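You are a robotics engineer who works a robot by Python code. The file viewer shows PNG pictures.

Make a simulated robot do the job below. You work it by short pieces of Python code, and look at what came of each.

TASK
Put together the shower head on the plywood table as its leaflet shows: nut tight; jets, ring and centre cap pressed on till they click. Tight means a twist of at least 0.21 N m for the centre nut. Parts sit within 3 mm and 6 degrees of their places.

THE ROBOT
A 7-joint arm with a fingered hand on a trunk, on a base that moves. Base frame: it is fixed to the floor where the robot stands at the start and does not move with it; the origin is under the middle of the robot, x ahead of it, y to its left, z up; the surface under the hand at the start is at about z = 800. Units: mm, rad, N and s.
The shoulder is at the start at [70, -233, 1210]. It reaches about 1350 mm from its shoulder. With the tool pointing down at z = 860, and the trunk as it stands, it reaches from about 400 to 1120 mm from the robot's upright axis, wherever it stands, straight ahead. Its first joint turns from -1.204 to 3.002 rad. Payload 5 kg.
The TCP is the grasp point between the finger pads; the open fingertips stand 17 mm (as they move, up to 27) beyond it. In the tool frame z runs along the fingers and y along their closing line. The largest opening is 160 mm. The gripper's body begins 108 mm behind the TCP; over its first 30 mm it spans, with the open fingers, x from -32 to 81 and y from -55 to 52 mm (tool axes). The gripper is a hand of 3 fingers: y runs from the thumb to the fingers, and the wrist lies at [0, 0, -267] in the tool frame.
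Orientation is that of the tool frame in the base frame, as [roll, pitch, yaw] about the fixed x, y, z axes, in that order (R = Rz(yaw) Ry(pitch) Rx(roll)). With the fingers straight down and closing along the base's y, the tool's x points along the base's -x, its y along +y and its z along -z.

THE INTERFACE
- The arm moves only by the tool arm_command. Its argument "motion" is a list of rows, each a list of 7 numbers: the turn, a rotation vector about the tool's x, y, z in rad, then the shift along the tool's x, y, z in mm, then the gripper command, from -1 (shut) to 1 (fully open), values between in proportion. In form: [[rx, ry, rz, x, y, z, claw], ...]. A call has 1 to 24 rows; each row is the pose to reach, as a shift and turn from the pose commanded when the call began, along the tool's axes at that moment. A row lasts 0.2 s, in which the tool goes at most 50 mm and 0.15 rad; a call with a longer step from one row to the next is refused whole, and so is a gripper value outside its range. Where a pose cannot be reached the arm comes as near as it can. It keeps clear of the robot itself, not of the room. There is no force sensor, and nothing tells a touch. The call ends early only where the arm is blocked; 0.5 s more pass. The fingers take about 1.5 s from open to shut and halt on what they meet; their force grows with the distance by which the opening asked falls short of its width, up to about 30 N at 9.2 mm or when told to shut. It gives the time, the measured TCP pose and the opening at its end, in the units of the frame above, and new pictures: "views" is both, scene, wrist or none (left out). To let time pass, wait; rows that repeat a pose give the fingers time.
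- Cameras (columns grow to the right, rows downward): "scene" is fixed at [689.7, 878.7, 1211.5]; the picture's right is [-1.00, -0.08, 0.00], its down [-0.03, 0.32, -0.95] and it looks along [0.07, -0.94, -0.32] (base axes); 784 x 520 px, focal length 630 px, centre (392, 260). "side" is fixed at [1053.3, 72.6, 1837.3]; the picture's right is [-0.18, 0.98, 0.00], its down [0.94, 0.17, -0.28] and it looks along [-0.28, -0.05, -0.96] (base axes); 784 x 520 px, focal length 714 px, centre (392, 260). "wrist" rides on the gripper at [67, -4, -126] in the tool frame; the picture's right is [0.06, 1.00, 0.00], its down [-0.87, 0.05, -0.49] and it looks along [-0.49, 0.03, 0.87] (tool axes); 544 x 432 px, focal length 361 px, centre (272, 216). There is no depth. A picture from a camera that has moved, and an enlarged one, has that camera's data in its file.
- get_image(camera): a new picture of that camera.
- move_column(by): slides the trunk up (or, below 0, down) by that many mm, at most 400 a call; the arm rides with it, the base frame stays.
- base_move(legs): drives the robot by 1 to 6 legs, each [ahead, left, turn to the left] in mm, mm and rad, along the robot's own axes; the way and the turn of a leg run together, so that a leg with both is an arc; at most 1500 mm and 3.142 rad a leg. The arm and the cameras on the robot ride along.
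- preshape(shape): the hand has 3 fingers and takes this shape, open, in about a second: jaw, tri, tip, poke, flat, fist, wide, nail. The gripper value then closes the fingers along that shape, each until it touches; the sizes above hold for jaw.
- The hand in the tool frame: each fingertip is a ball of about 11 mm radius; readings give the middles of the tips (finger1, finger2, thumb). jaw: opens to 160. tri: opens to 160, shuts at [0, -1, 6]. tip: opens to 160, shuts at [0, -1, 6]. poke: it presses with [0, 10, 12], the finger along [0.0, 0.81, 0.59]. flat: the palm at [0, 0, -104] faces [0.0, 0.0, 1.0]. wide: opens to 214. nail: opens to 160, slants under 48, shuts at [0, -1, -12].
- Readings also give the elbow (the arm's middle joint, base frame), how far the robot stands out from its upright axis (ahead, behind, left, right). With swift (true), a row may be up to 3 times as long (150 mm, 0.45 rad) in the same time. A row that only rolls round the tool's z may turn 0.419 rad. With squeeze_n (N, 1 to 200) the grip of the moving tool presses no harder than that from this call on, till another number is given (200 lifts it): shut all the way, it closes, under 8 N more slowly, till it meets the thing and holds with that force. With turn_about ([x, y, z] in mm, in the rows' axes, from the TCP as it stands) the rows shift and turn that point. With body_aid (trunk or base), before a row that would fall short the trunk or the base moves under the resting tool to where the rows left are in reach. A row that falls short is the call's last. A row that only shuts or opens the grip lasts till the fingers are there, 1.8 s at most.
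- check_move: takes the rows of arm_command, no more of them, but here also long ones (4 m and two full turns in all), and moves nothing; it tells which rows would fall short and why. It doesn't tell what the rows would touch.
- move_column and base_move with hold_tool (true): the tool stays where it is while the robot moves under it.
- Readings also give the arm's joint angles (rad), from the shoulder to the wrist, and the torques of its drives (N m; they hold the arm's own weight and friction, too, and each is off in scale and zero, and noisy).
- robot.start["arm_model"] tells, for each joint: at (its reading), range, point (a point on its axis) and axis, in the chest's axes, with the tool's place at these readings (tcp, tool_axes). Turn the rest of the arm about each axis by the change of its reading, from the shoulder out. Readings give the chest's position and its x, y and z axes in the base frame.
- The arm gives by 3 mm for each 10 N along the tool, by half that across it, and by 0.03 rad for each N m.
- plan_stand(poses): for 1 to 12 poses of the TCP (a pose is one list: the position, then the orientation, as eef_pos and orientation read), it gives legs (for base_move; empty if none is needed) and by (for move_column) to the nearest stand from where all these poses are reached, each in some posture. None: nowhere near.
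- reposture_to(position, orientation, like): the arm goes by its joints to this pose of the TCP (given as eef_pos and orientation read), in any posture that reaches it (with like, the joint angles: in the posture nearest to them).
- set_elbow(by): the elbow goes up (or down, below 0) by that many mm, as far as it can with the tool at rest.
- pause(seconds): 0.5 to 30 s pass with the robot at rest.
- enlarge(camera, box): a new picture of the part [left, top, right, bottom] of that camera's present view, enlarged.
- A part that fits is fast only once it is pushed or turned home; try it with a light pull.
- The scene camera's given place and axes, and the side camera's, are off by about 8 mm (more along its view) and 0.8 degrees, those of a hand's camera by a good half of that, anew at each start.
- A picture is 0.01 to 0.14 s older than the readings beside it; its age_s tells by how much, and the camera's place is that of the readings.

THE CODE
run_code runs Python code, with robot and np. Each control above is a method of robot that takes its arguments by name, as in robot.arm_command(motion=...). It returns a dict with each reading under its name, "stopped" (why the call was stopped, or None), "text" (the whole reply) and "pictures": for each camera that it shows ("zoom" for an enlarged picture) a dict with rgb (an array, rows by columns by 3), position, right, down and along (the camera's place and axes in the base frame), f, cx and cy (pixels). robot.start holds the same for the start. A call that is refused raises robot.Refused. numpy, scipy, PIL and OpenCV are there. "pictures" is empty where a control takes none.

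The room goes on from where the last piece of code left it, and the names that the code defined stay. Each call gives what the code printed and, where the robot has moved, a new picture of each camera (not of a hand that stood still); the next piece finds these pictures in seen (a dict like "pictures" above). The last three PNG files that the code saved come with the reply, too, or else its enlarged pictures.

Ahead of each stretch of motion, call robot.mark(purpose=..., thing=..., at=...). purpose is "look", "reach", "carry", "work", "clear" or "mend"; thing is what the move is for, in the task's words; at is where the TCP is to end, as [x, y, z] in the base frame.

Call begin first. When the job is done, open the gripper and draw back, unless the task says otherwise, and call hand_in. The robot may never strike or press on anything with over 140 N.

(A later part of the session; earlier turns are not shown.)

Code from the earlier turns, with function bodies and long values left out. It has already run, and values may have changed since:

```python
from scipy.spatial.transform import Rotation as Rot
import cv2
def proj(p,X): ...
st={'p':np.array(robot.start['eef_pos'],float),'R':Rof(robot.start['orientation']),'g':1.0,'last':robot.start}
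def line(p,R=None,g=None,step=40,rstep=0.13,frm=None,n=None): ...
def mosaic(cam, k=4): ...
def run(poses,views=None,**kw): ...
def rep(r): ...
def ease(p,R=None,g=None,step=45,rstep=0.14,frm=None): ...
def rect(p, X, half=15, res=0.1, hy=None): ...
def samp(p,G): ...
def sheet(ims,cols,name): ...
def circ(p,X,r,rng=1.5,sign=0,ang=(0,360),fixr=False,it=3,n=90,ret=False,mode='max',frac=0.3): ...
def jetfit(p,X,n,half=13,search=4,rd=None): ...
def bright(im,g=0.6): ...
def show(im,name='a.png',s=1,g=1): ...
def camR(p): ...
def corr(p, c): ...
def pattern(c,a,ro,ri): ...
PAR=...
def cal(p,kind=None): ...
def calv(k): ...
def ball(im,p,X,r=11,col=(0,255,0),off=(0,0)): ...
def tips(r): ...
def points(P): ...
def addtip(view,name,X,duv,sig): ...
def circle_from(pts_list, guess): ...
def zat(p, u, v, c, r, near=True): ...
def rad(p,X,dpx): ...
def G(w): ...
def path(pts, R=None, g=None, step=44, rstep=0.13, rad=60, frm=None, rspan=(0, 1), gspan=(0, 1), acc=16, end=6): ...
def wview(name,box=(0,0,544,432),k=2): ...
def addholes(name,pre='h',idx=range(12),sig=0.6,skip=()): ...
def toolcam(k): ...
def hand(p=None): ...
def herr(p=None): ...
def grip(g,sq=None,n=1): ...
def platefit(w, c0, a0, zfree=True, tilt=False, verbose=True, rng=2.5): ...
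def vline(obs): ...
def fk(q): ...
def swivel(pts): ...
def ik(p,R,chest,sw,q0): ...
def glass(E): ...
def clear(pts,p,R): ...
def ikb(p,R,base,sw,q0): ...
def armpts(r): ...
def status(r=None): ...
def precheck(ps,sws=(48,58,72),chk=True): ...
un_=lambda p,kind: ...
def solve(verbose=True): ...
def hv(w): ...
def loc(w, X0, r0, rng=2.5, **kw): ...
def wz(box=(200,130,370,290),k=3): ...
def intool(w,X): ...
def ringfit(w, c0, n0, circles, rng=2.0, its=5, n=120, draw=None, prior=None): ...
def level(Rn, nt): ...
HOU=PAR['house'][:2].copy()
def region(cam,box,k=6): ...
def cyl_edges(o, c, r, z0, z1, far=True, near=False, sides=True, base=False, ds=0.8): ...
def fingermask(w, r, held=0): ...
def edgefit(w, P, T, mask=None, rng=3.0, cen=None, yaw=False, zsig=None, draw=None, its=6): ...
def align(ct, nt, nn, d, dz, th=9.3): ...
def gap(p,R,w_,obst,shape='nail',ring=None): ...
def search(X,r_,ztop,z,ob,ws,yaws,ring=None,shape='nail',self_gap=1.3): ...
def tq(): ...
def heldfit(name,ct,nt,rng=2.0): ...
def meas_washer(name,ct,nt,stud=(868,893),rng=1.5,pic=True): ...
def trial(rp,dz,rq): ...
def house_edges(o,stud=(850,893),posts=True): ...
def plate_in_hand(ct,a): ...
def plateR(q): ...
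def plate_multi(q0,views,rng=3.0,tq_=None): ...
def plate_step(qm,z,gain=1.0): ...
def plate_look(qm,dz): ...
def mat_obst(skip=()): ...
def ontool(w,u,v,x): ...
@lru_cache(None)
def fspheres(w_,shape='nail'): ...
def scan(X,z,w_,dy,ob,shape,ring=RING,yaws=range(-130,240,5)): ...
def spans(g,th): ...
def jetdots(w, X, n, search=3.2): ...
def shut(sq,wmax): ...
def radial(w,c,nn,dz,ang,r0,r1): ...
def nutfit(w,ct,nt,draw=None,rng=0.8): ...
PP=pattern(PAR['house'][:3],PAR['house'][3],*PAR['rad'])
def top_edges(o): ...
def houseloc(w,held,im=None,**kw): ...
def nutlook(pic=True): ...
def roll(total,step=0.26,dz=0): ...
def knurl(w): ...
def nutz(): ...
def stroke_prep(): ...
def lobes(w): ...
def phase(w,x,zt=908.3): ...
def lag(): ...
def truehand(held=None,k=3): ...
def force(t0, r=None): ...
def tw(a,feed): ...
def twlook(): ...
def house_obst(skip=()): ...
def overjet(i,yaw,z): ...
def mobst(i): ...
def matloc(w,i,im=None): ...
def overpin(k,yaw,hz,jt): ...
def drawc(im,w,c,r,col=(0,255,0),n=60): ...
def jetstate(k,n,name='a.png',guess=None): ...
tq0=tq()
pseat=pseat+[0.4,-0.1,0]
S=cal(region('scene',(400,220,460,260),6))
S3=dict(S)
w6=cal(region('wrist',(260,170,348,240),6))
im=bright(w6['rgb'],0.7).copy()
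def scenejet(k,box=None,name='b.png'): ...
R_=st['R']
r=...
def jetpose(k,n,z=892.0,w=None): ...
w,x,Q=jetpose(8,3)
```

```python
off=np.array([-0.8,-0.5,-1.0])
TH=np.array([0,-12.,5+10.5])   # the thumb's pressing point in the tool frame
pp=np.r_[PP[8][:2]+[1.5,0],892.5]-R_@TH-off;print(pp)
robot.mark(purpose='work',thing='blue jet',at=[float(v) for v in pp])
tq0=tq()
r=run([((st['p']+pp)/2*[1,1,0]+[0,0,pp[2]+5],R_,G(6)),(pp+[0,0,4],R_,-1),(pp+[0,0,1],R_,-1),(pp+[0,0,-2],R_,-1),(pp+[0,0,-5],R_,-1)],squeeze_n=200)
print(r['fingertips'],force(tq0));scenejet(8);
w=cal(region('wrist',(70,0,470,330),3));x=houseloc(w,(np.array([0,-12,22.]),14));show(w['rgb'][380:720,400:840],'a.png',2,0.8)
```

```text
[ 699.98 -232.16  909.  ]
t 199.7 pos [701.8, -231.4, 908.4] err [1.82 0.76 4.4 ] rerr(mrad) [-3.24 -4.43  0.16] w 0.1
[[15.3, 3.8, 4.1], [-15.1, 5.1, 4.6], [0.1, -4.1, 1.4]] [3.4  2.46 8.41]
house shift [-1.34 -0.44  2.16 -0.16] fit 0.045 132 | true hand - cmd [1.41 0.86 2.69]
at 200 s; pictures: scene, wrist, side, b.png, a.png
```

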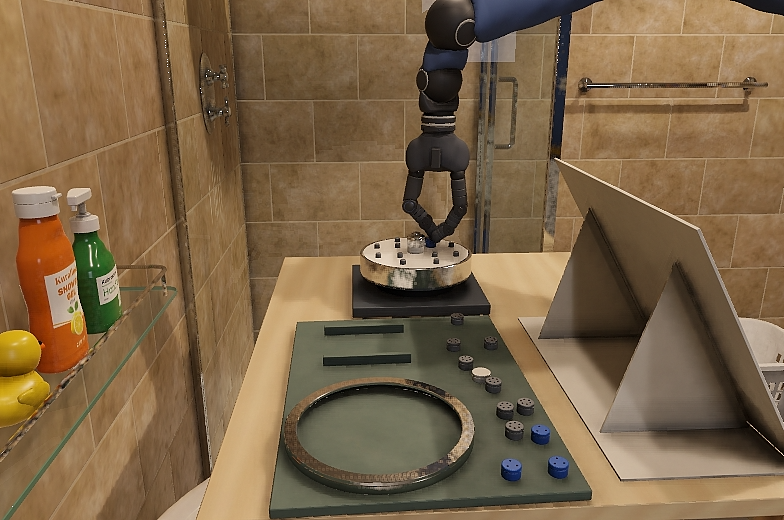

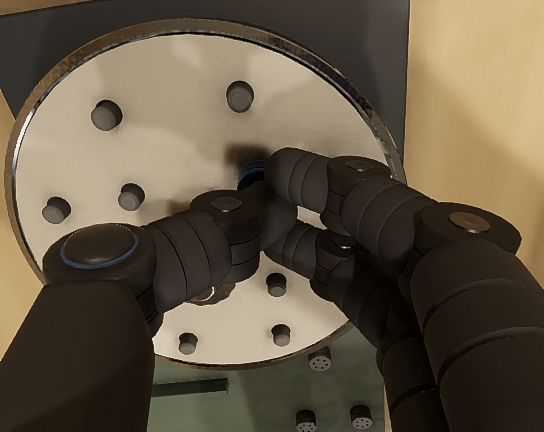

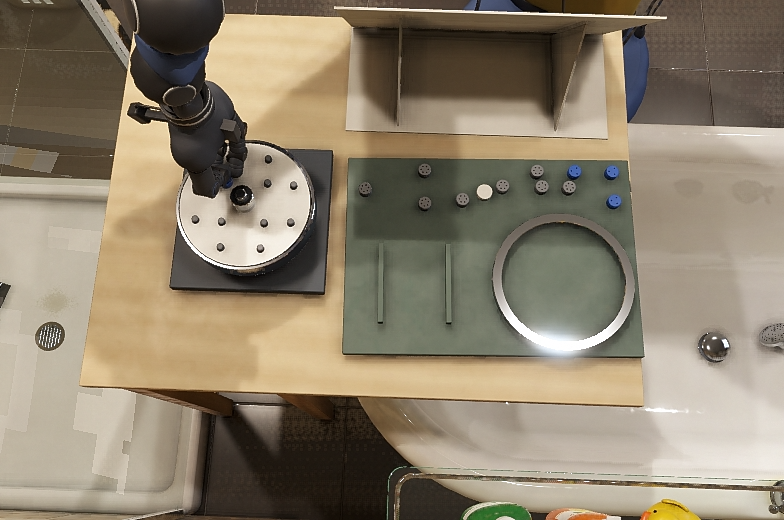

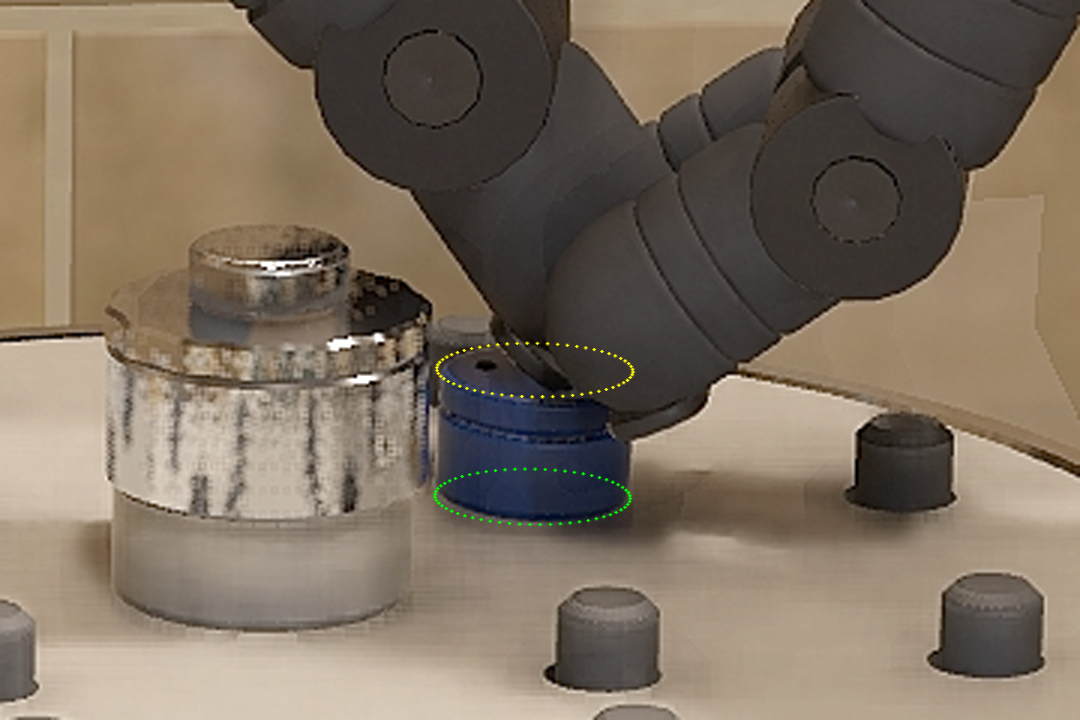

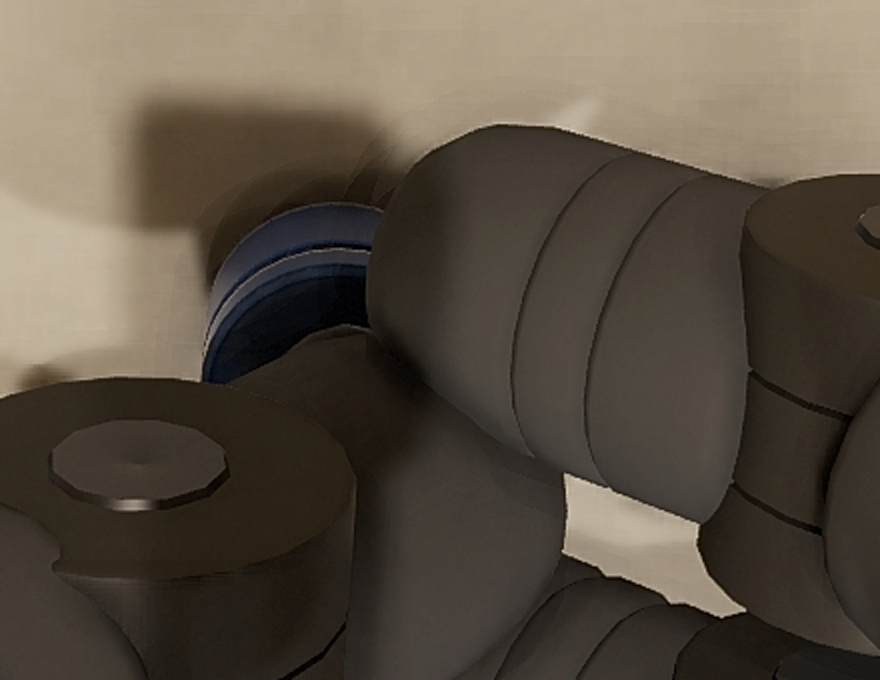

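```python
r=run([(pp+[0.5,0,-8],R_,-1),(pp+[0.5,0,-11],R_,-1)])
print(r['fingertips'],force(tq0));scenejet(8);
w=cal(region('wrist',(70,0,470,330),3));x=houseloc(w,(np.array([0,-12,22.]),14))
```

```text
t 200.3 pos [703.0, -231.7, 906.5] err [2.52 0.46 8.5 ] rerr(mrad) [-2.45 -8.48 -0.84] w 0.1
[[15.3, 3.8, 4.1], [-15.1, 5.1, 4.6], [-0.7, -3.8, 1.7]] [ 3.88 -0.03 17.95]
house shift [-1.41 -0.77  2.16 -0.11] fit 0.035 133 | true hand - cmd [1.86 0.71 8.01]
at 200 s; pictures: scene, wrist, side, b.png
```

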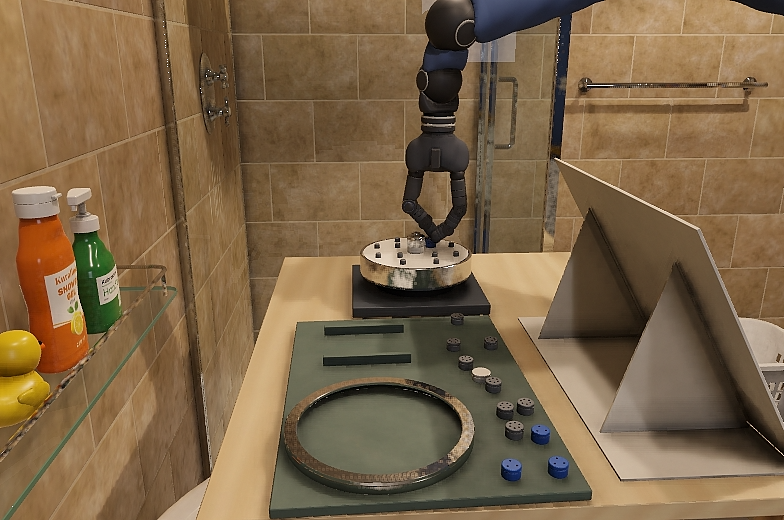

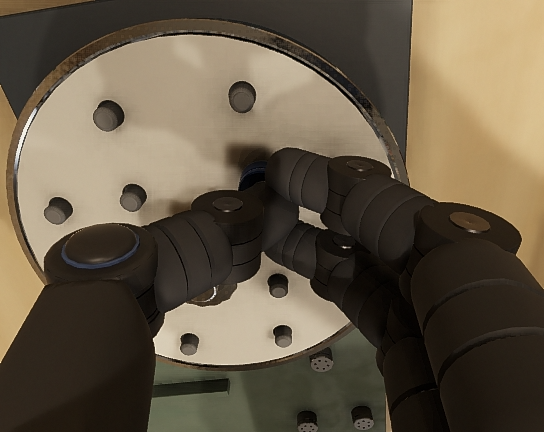

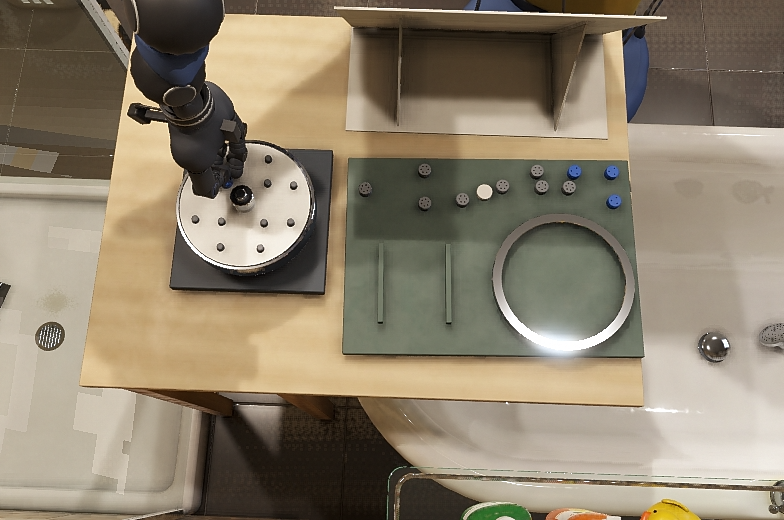

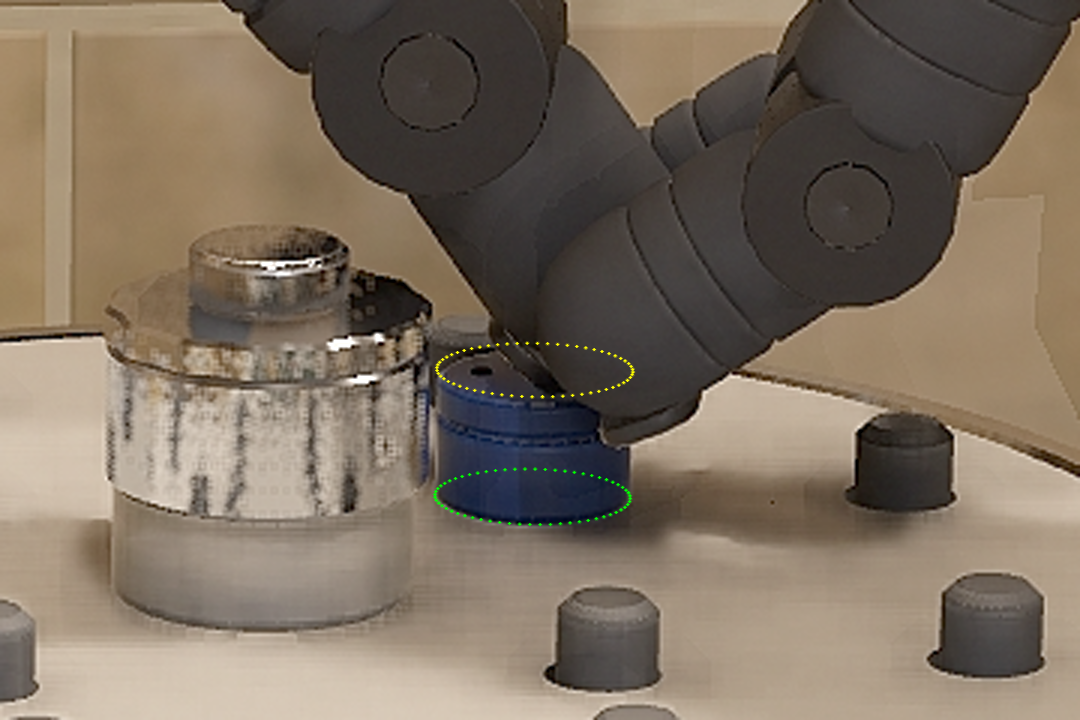

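```python
pg=np.r_[PP[8][:2],891.5]-R_@[0,4.5,4.5]-off;print(pg)
robot.mark(purpose='work',thing='blue jet',at=[float(v) for v in pg])
r=run([(pp+[0.3,0,-4],R_,-1),(pp+[0,0,3],R_,-1),((pp+pg)/2*[1,1,0]+[0,0,pp[2]+5],R_,G(9)),(np.r_[pg[:2],pp[2]+3],R_,G(16))])
w,x,Q=jetpose(8,3);show(w['rgb'][380:720,480:840],'a.png',2);scenejet(8);
```

```text
[ 714.96 -233.03  897.  ]
t 201.6 pos [715.4, -235.5, 912.2] err [ 0.44 -2.47  0.2 ] rerr(mrad) [-2.91  1.75 -1.85] w 13.6
hand-cmd [-0.18 -1.87 -0.98] | top z by axis 891.46 (side 0.02), by size 891.24, score 0.76 | F [-0.5  0.4 -0.7] w 13.6
at 202 s; pictures: scene, wrist, side, a.png, b.png
```

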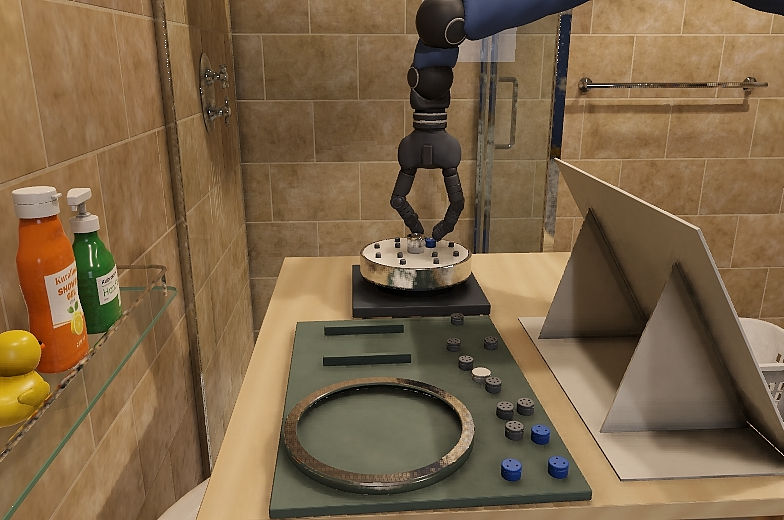

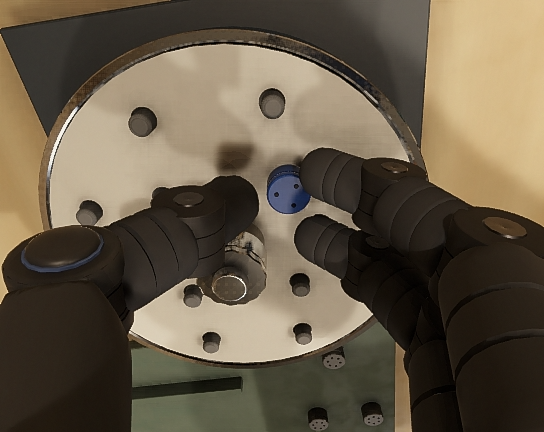

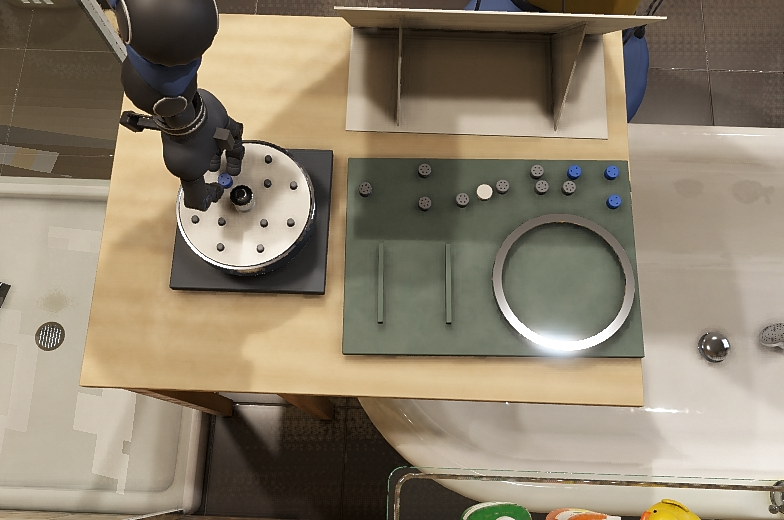

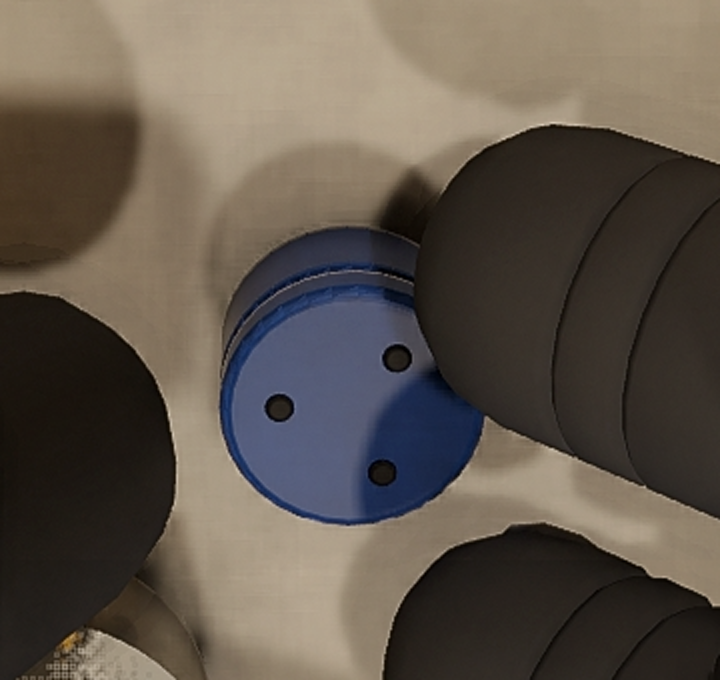

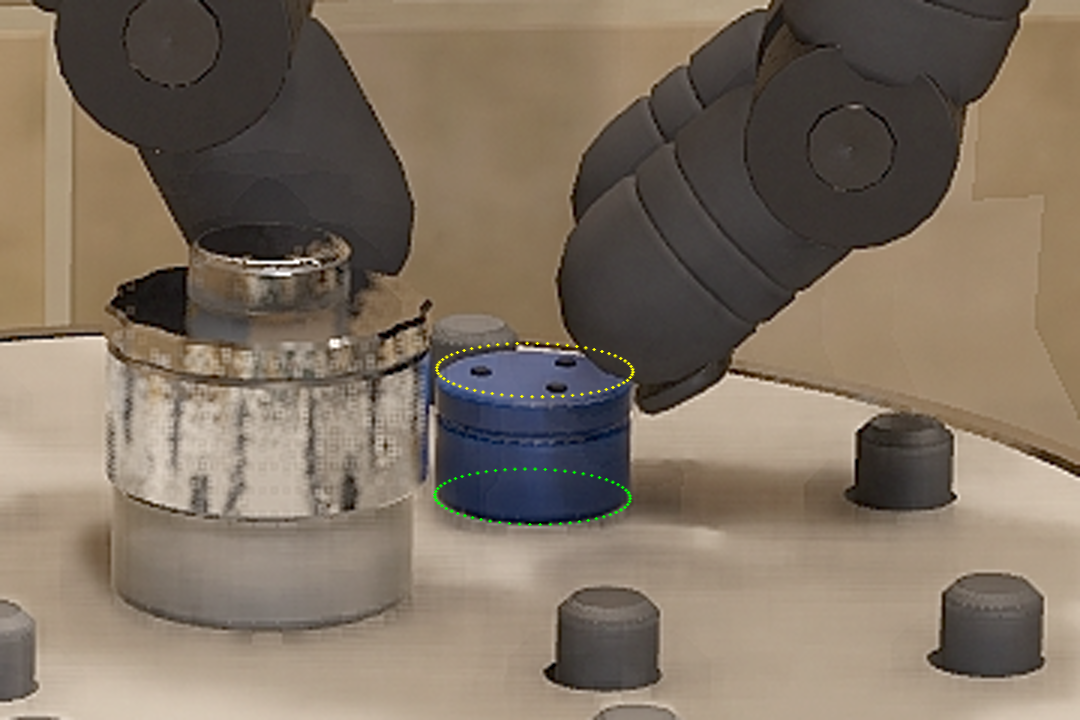

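```python
pg=pg+[-0.3,1.0,0]
run([(pg+[0,0,7],R_,G(16)),(pg+[0,0,1],R_,G(16)),(pg,R_,G(14))]);tq0=tq()
r=shut(9,11);print(r['fingertips'],force(tq0))
r=run([(pg+[0,0,2],R_,-1),(pg+[0,0,4],R_,-1)]);print(r['fingertips'])
w,x,Q=jetpose(8,3);show(w['rgb'][420:760,480:840],'a.png',2);scenejet(8);
```

```text
t 202.4 pos [714.7, -232.5, 898.9] err [ 0.04 -0.47  1.9 ] rerr(mrad) [-3.03 -0.43 -0.84] w 13.9
t 203.5 pos [714.5, -232.0, 898.8] err [-0.16  0.03  1.8 ] rerr(mrad) [-3.03 -0.43 -1.84] w 8.4
[[14.6, 15.6, 6.3], [-15.1, 13.1, 5.9], [-0.4, -14.7, 4.6]] [-0.36 -1.27  0.05]
t 204.4 pos [714.2, -232.9, 902.8] err [-0.46 -0.87  1.8 ] rerr(mrad) [-5.13 -2.33  0.16] w 5.9
[[14.8, 12.6, 4.4], [-14.9, 9.9, 4.9], [-0.2, -11.9, 3.3]]
hand-cmd [-1.17 -0.17  0.97] | top z by axis 891.83 (side 0.05), by size 893.69, score 0.30 | F [ 1.9 -0.2  3.8] w 5.9
at 204 s; pictures: scene, wrist, side, a.png, b.png
```

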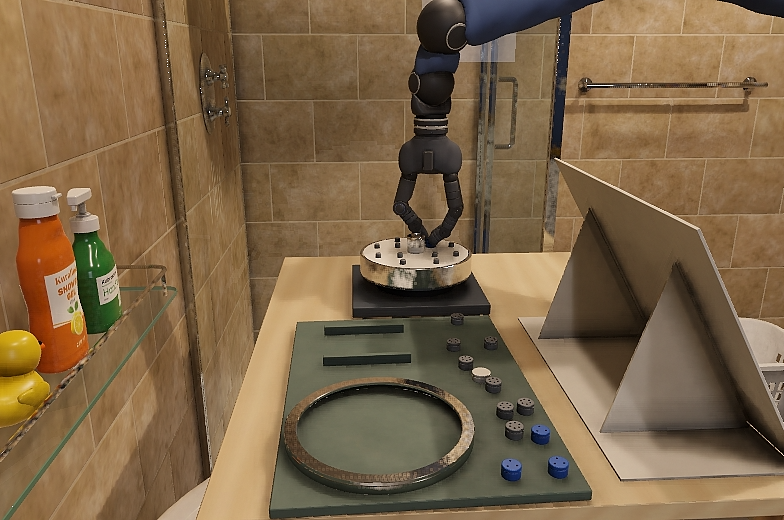

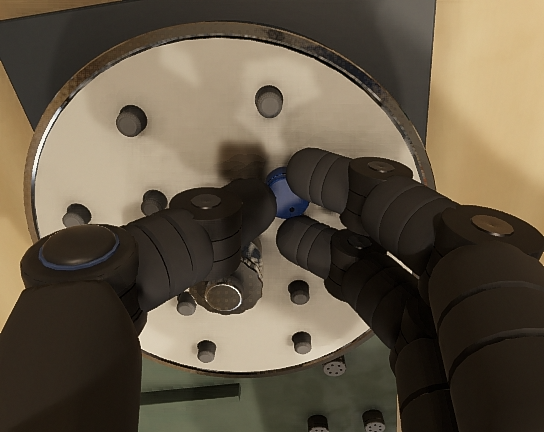

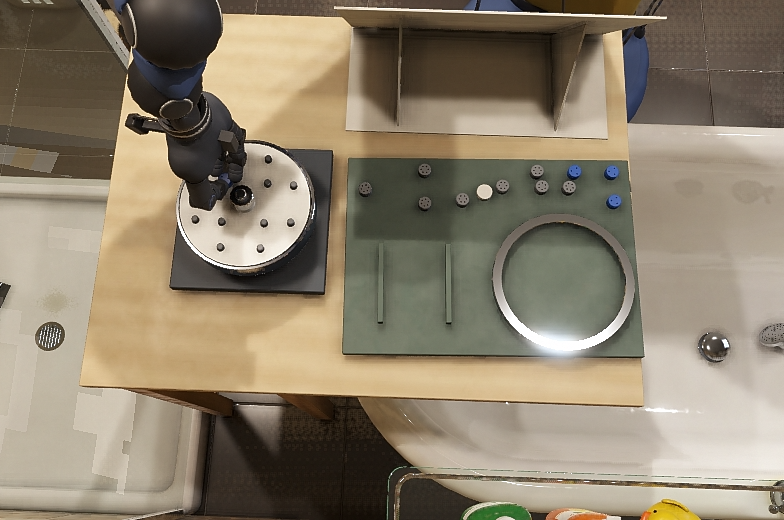

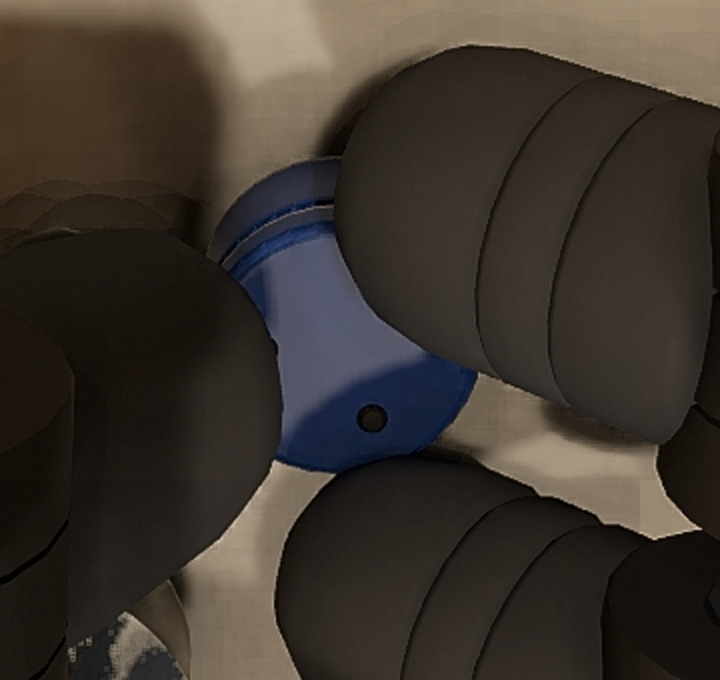

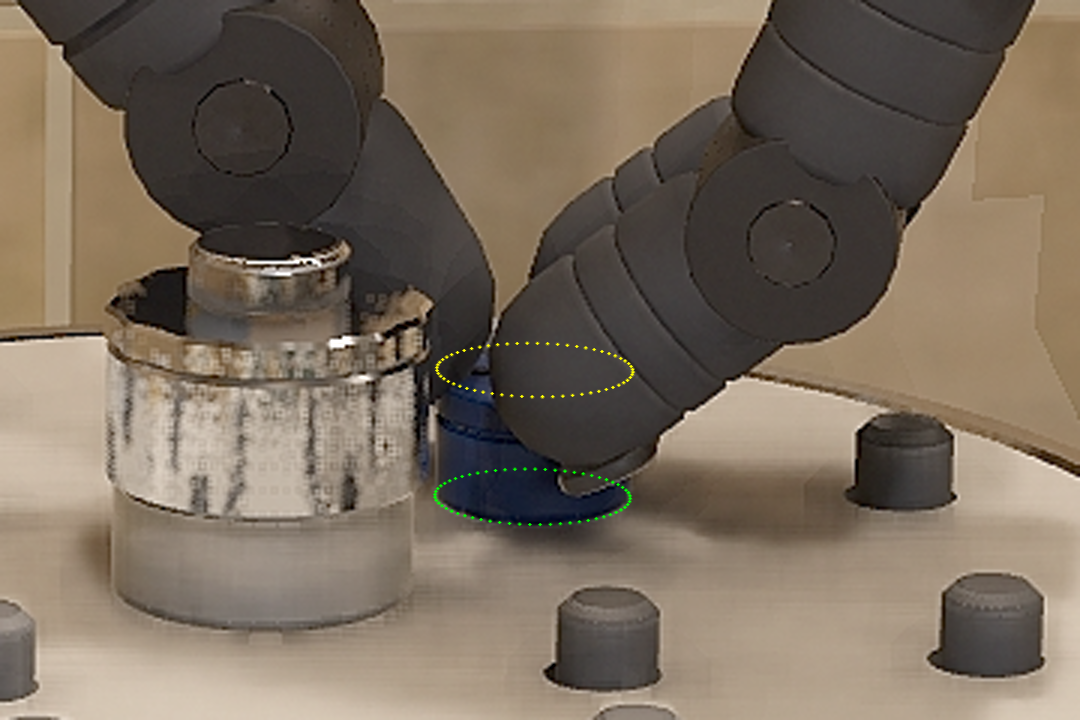

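```python
pg2=pg+[0.3,0,-3.5]
robot.mark(purpose='work',thing='blue jet',at=[float(v) for v in pg2])
run([(st['p'],R_,G(15)),(pg2+[0,0,3],R_,G(15)),(pg2,R_,G(15))])
w,x,Q=jetpose(8,3)
r=shut(10,11);print(r['fingertips']);w,x,Q=jetpose(8,3);ims=[scenejet(8,name=None)[200:600,300:800]];tq0=tq()
for z in (3,5):
    r=run([(pg2+[0,0,z],R_,-1)]);print(r['fingertips'])
    w,x,Q=jetpose(8,3);ims.append(scenejet(8,name=None)[200:600,300:800])
sheet(ims,3,'b.png')
```

```text
t 205.8 pos [713.6, -233.9, 897.0] err [-1.36 -1.87  3.5 ] rerr(mrad) [-3.13 -2.44  2.16] w 16.8
hand-cmd [-1.31 -0.77  2.49] | top z by axis 891.44 (side 0.02), by size 891.46, score 0.89 | F [0.2 0.8 7. ] w 16.8
t 206.5 pos [713.9, -234.2, 897.1] err [-1.06 -2.17  3.6 ] rerr(mrad) [-3.13 -2.44  2.16] w 4.8
[[15.2, 11.9, 6.8], [-15.3, 12.5, 5.3], [0.3, -14.0, 4.3]]
hand-cmd [-0.03 -0.88  2.19] | top z by axis 892.09 (side 0.33), by size 899.89, score 0.26 | F [0.5 0.4 8.5] w 4.8
t 207.7 pos [715.5, -233.5, 896.6] err [ 0.54 -1.47  0.1 ] rerr(mrad) [-5.18 -3.33  2.17] w 0.1
[[14.8, 0.8, 3.7], [-15.1, 1.3, 3.3], [0.1, -8.8, 2.9]]
hand-cmd [ 1.18 -0.43 -1.11] | top z by axis 895.55 (side 1.31), by size 892.77, score 0.16 | F [ 6.7 -1.  -8.9] w 0.1
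t 208.1 pos [715.3, -233.5, 897.1] err [ 0.34 -1.47 -1.4 ] rerr(mrad) [-5.18 -3.33  2.17] w 0.1
[[14.8, 0.8, 3.7], [-15.1, 1.3, 3.3], [0.1, -8.8, 2.9]]
hand-cmd [ 1.   -0.43 -2.48] | top z by axis 895.89 (side 1.27), by size 890.56, score 0.17 | F [  7.5  -2.5 -11.2] w 0.1
at 208 s; pictures: scene, wrist, side, b.png
```

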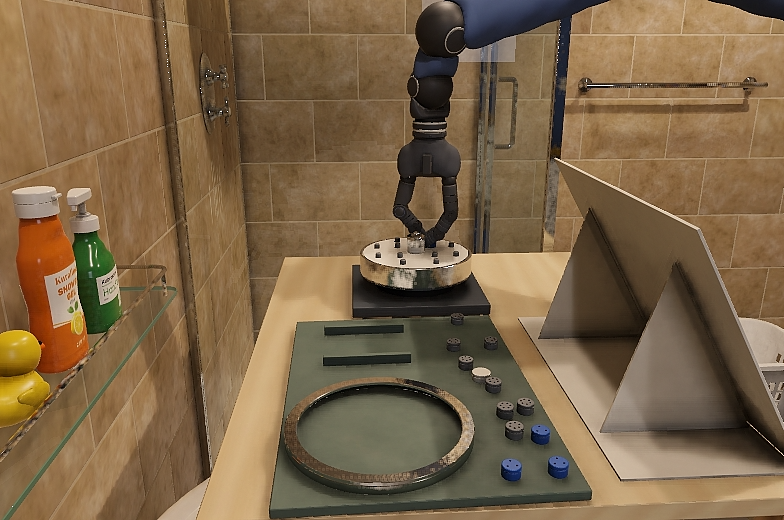

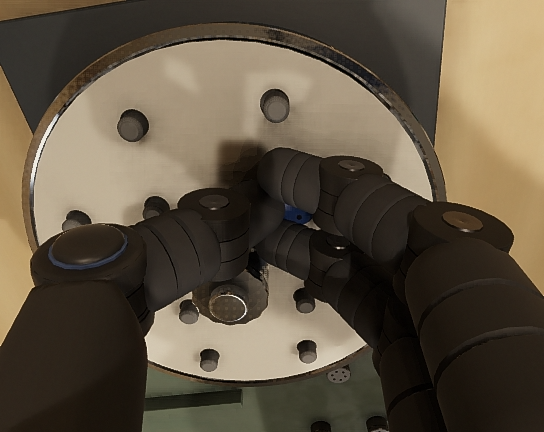

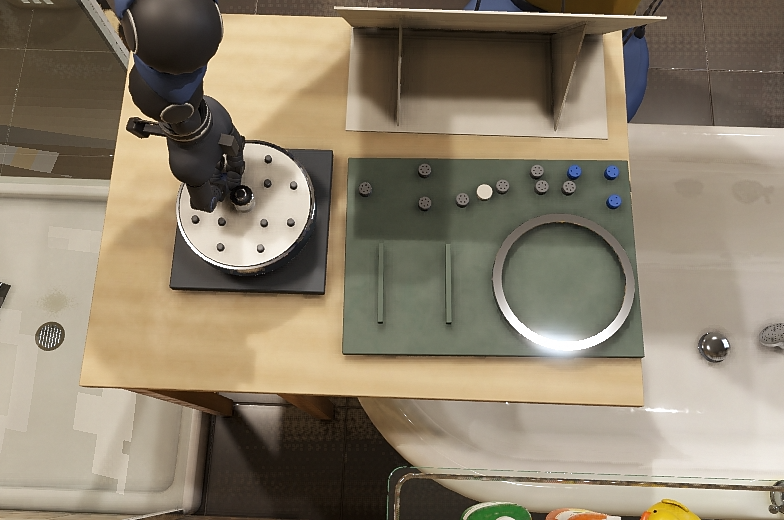

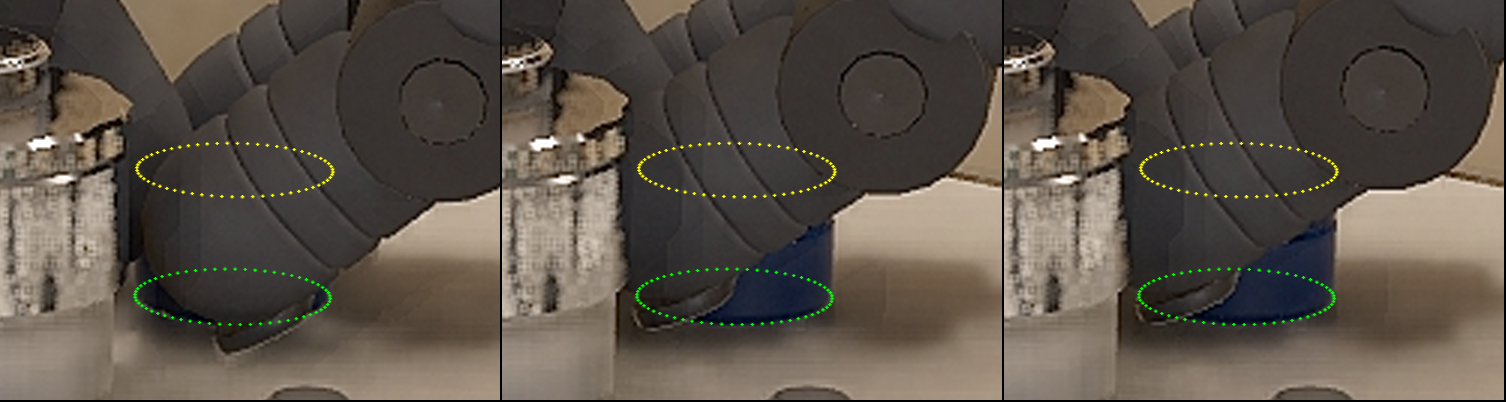

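```python
ims=[]
for z in (7,9):
    r=run([(pg2+[0,0,z],R_,-1)]);print(r['fingertips'])
    w,x,Q=jetpose(8,3);ims.append(scenejet(8,name=None)[200:600,300:800])
    if r['eef_pos'][2]-st['p'][2]>-1.4: break
sheet(ims,3,'b.png')
```

```text
t 208.5 pos [715.8, -233.8, 899.3] err [ 0.84 -1.77 -1.2 ] rerr(mrad) [-5.18 -3.33  2.17] w 0.1
[[14.6, 1.3, 2.7], [-14.8, 1.1, 3.2], [0.1, -8.8, 2.9]]
hand-cmd [ 0.79 -0.59 -3.36] | top z by axis 897.05 (side 1.30), by size 897.61, score 0.16 | F [  7.4   0.4 -13.7] w 0.1
at 209 s; pictures: scene, wrist, side, b.png
```

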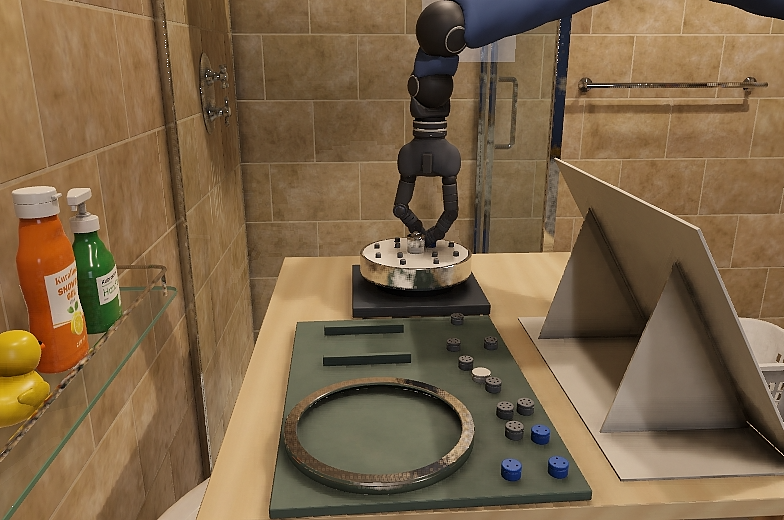

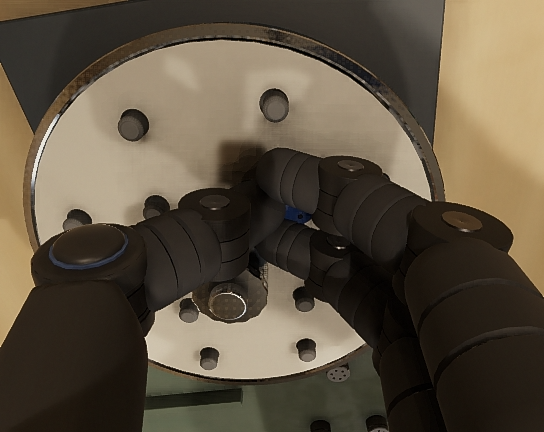

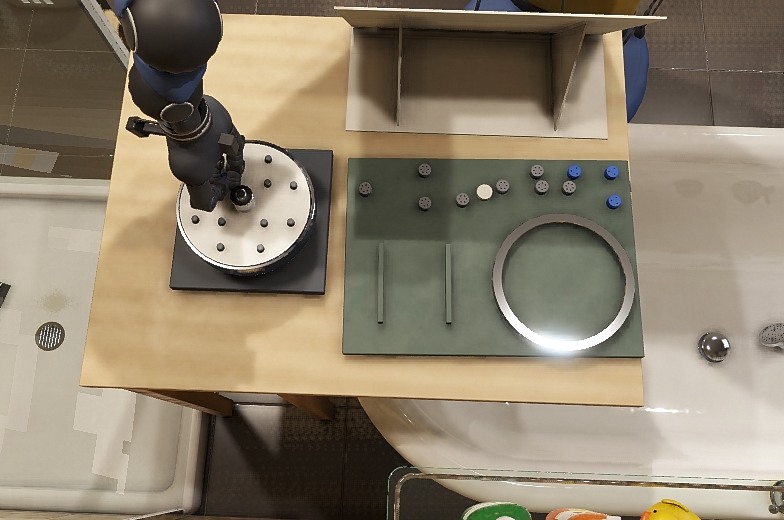

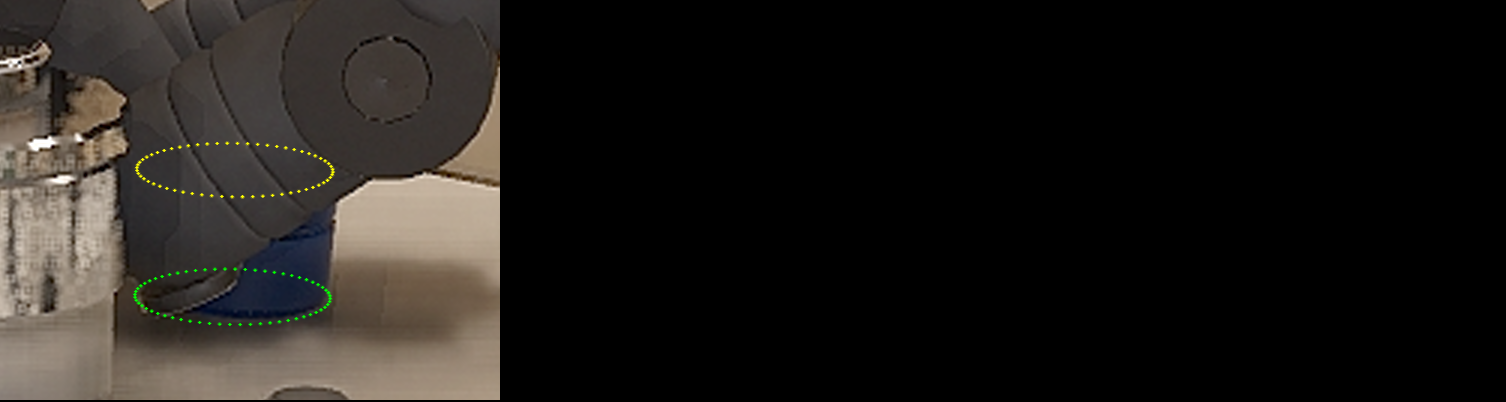

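```python
r=run([(pg2+[0,0,5],R_,G(15)),(pg2+[0,0,5],R_,G(15)),(pg2+[0,0,6],R_,G(15)),(pg2+[0,0,12],R_,G(15)),(pg2+[0,0,18],R_,G(15))]);print(r['fingertips'])
w,x,Q=jetpose(8,3);show(w['rgb'][380:720,480:840],'a.png',2);scenejet(8);
```

```text
t 210.0 pos [712.1, -232.2, 914.0] err [-2.86 -0.17  2.5 ] rerr(mrad) [-3.18 -3.43  0.16] w 21.5
[[14.8, 28.0, 7.8], [-15.2, 32.9, 8.6], [0.0, -19.4, 5.6]]
hand-cmd [-2.27 -0.8  -0.23] | top z by axis 884.43 (side 0.13), by size 879.01, score 0.10 | F [ 1.2  0.6 -3.4] w 21.5
at 211 s; pictures: scene, wrist, side, a.png, b.png
```

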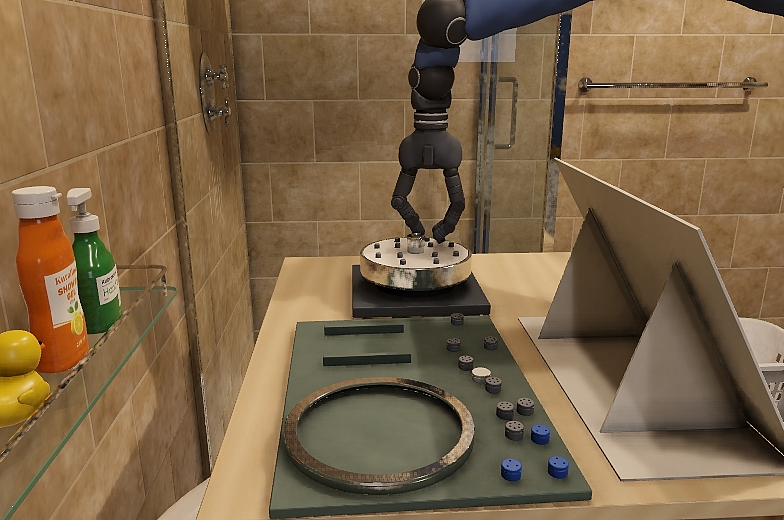

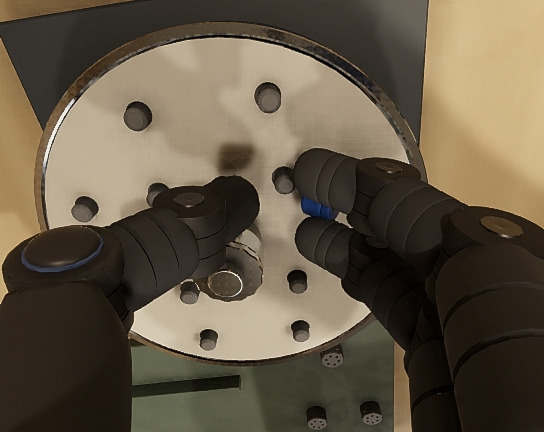

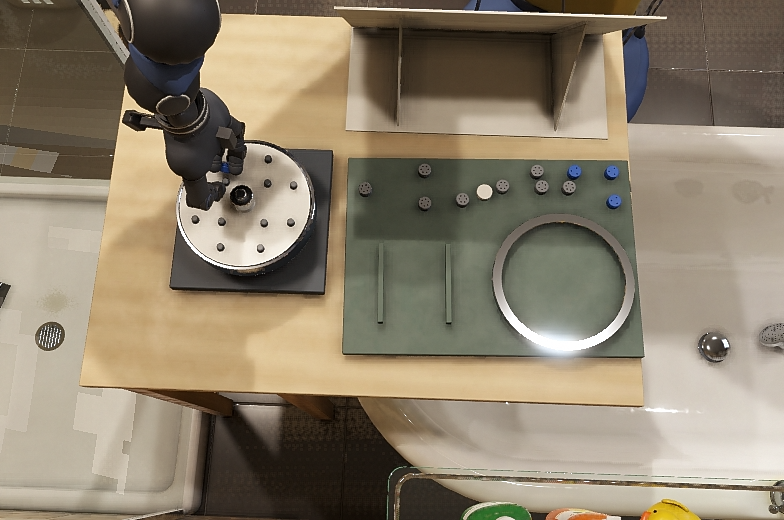

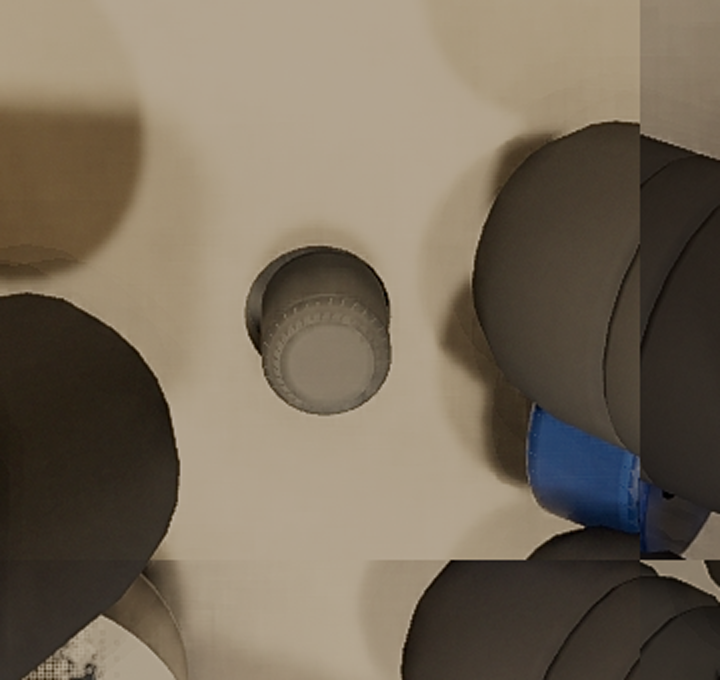

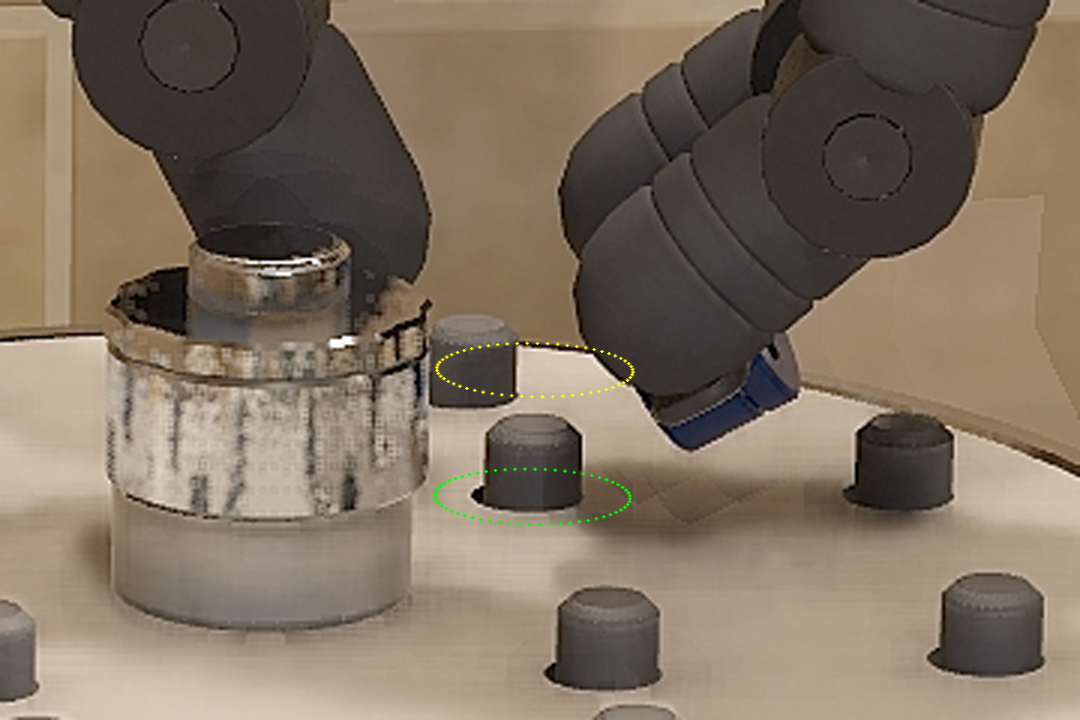

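```python
w6=cal(region('wrist',(270,150,380,250),6));show(w6,'a.png',1.6,0.7)
S=cal(region('scene',(420,215,460,255),6));show(S,'b.png',4,0.6)
D_=cal(region('side',(200,145,260,200),6));show(D_,'c.png',2.6,0.7)
g=robot.get_image(camera='wrist');print({k:v for k,v in g.items() if k not in('pictures','text')})
```

```text
{'stopped': None, 'taken': ''}
at 211 s; pictures: a.png, b.png, c.png
```

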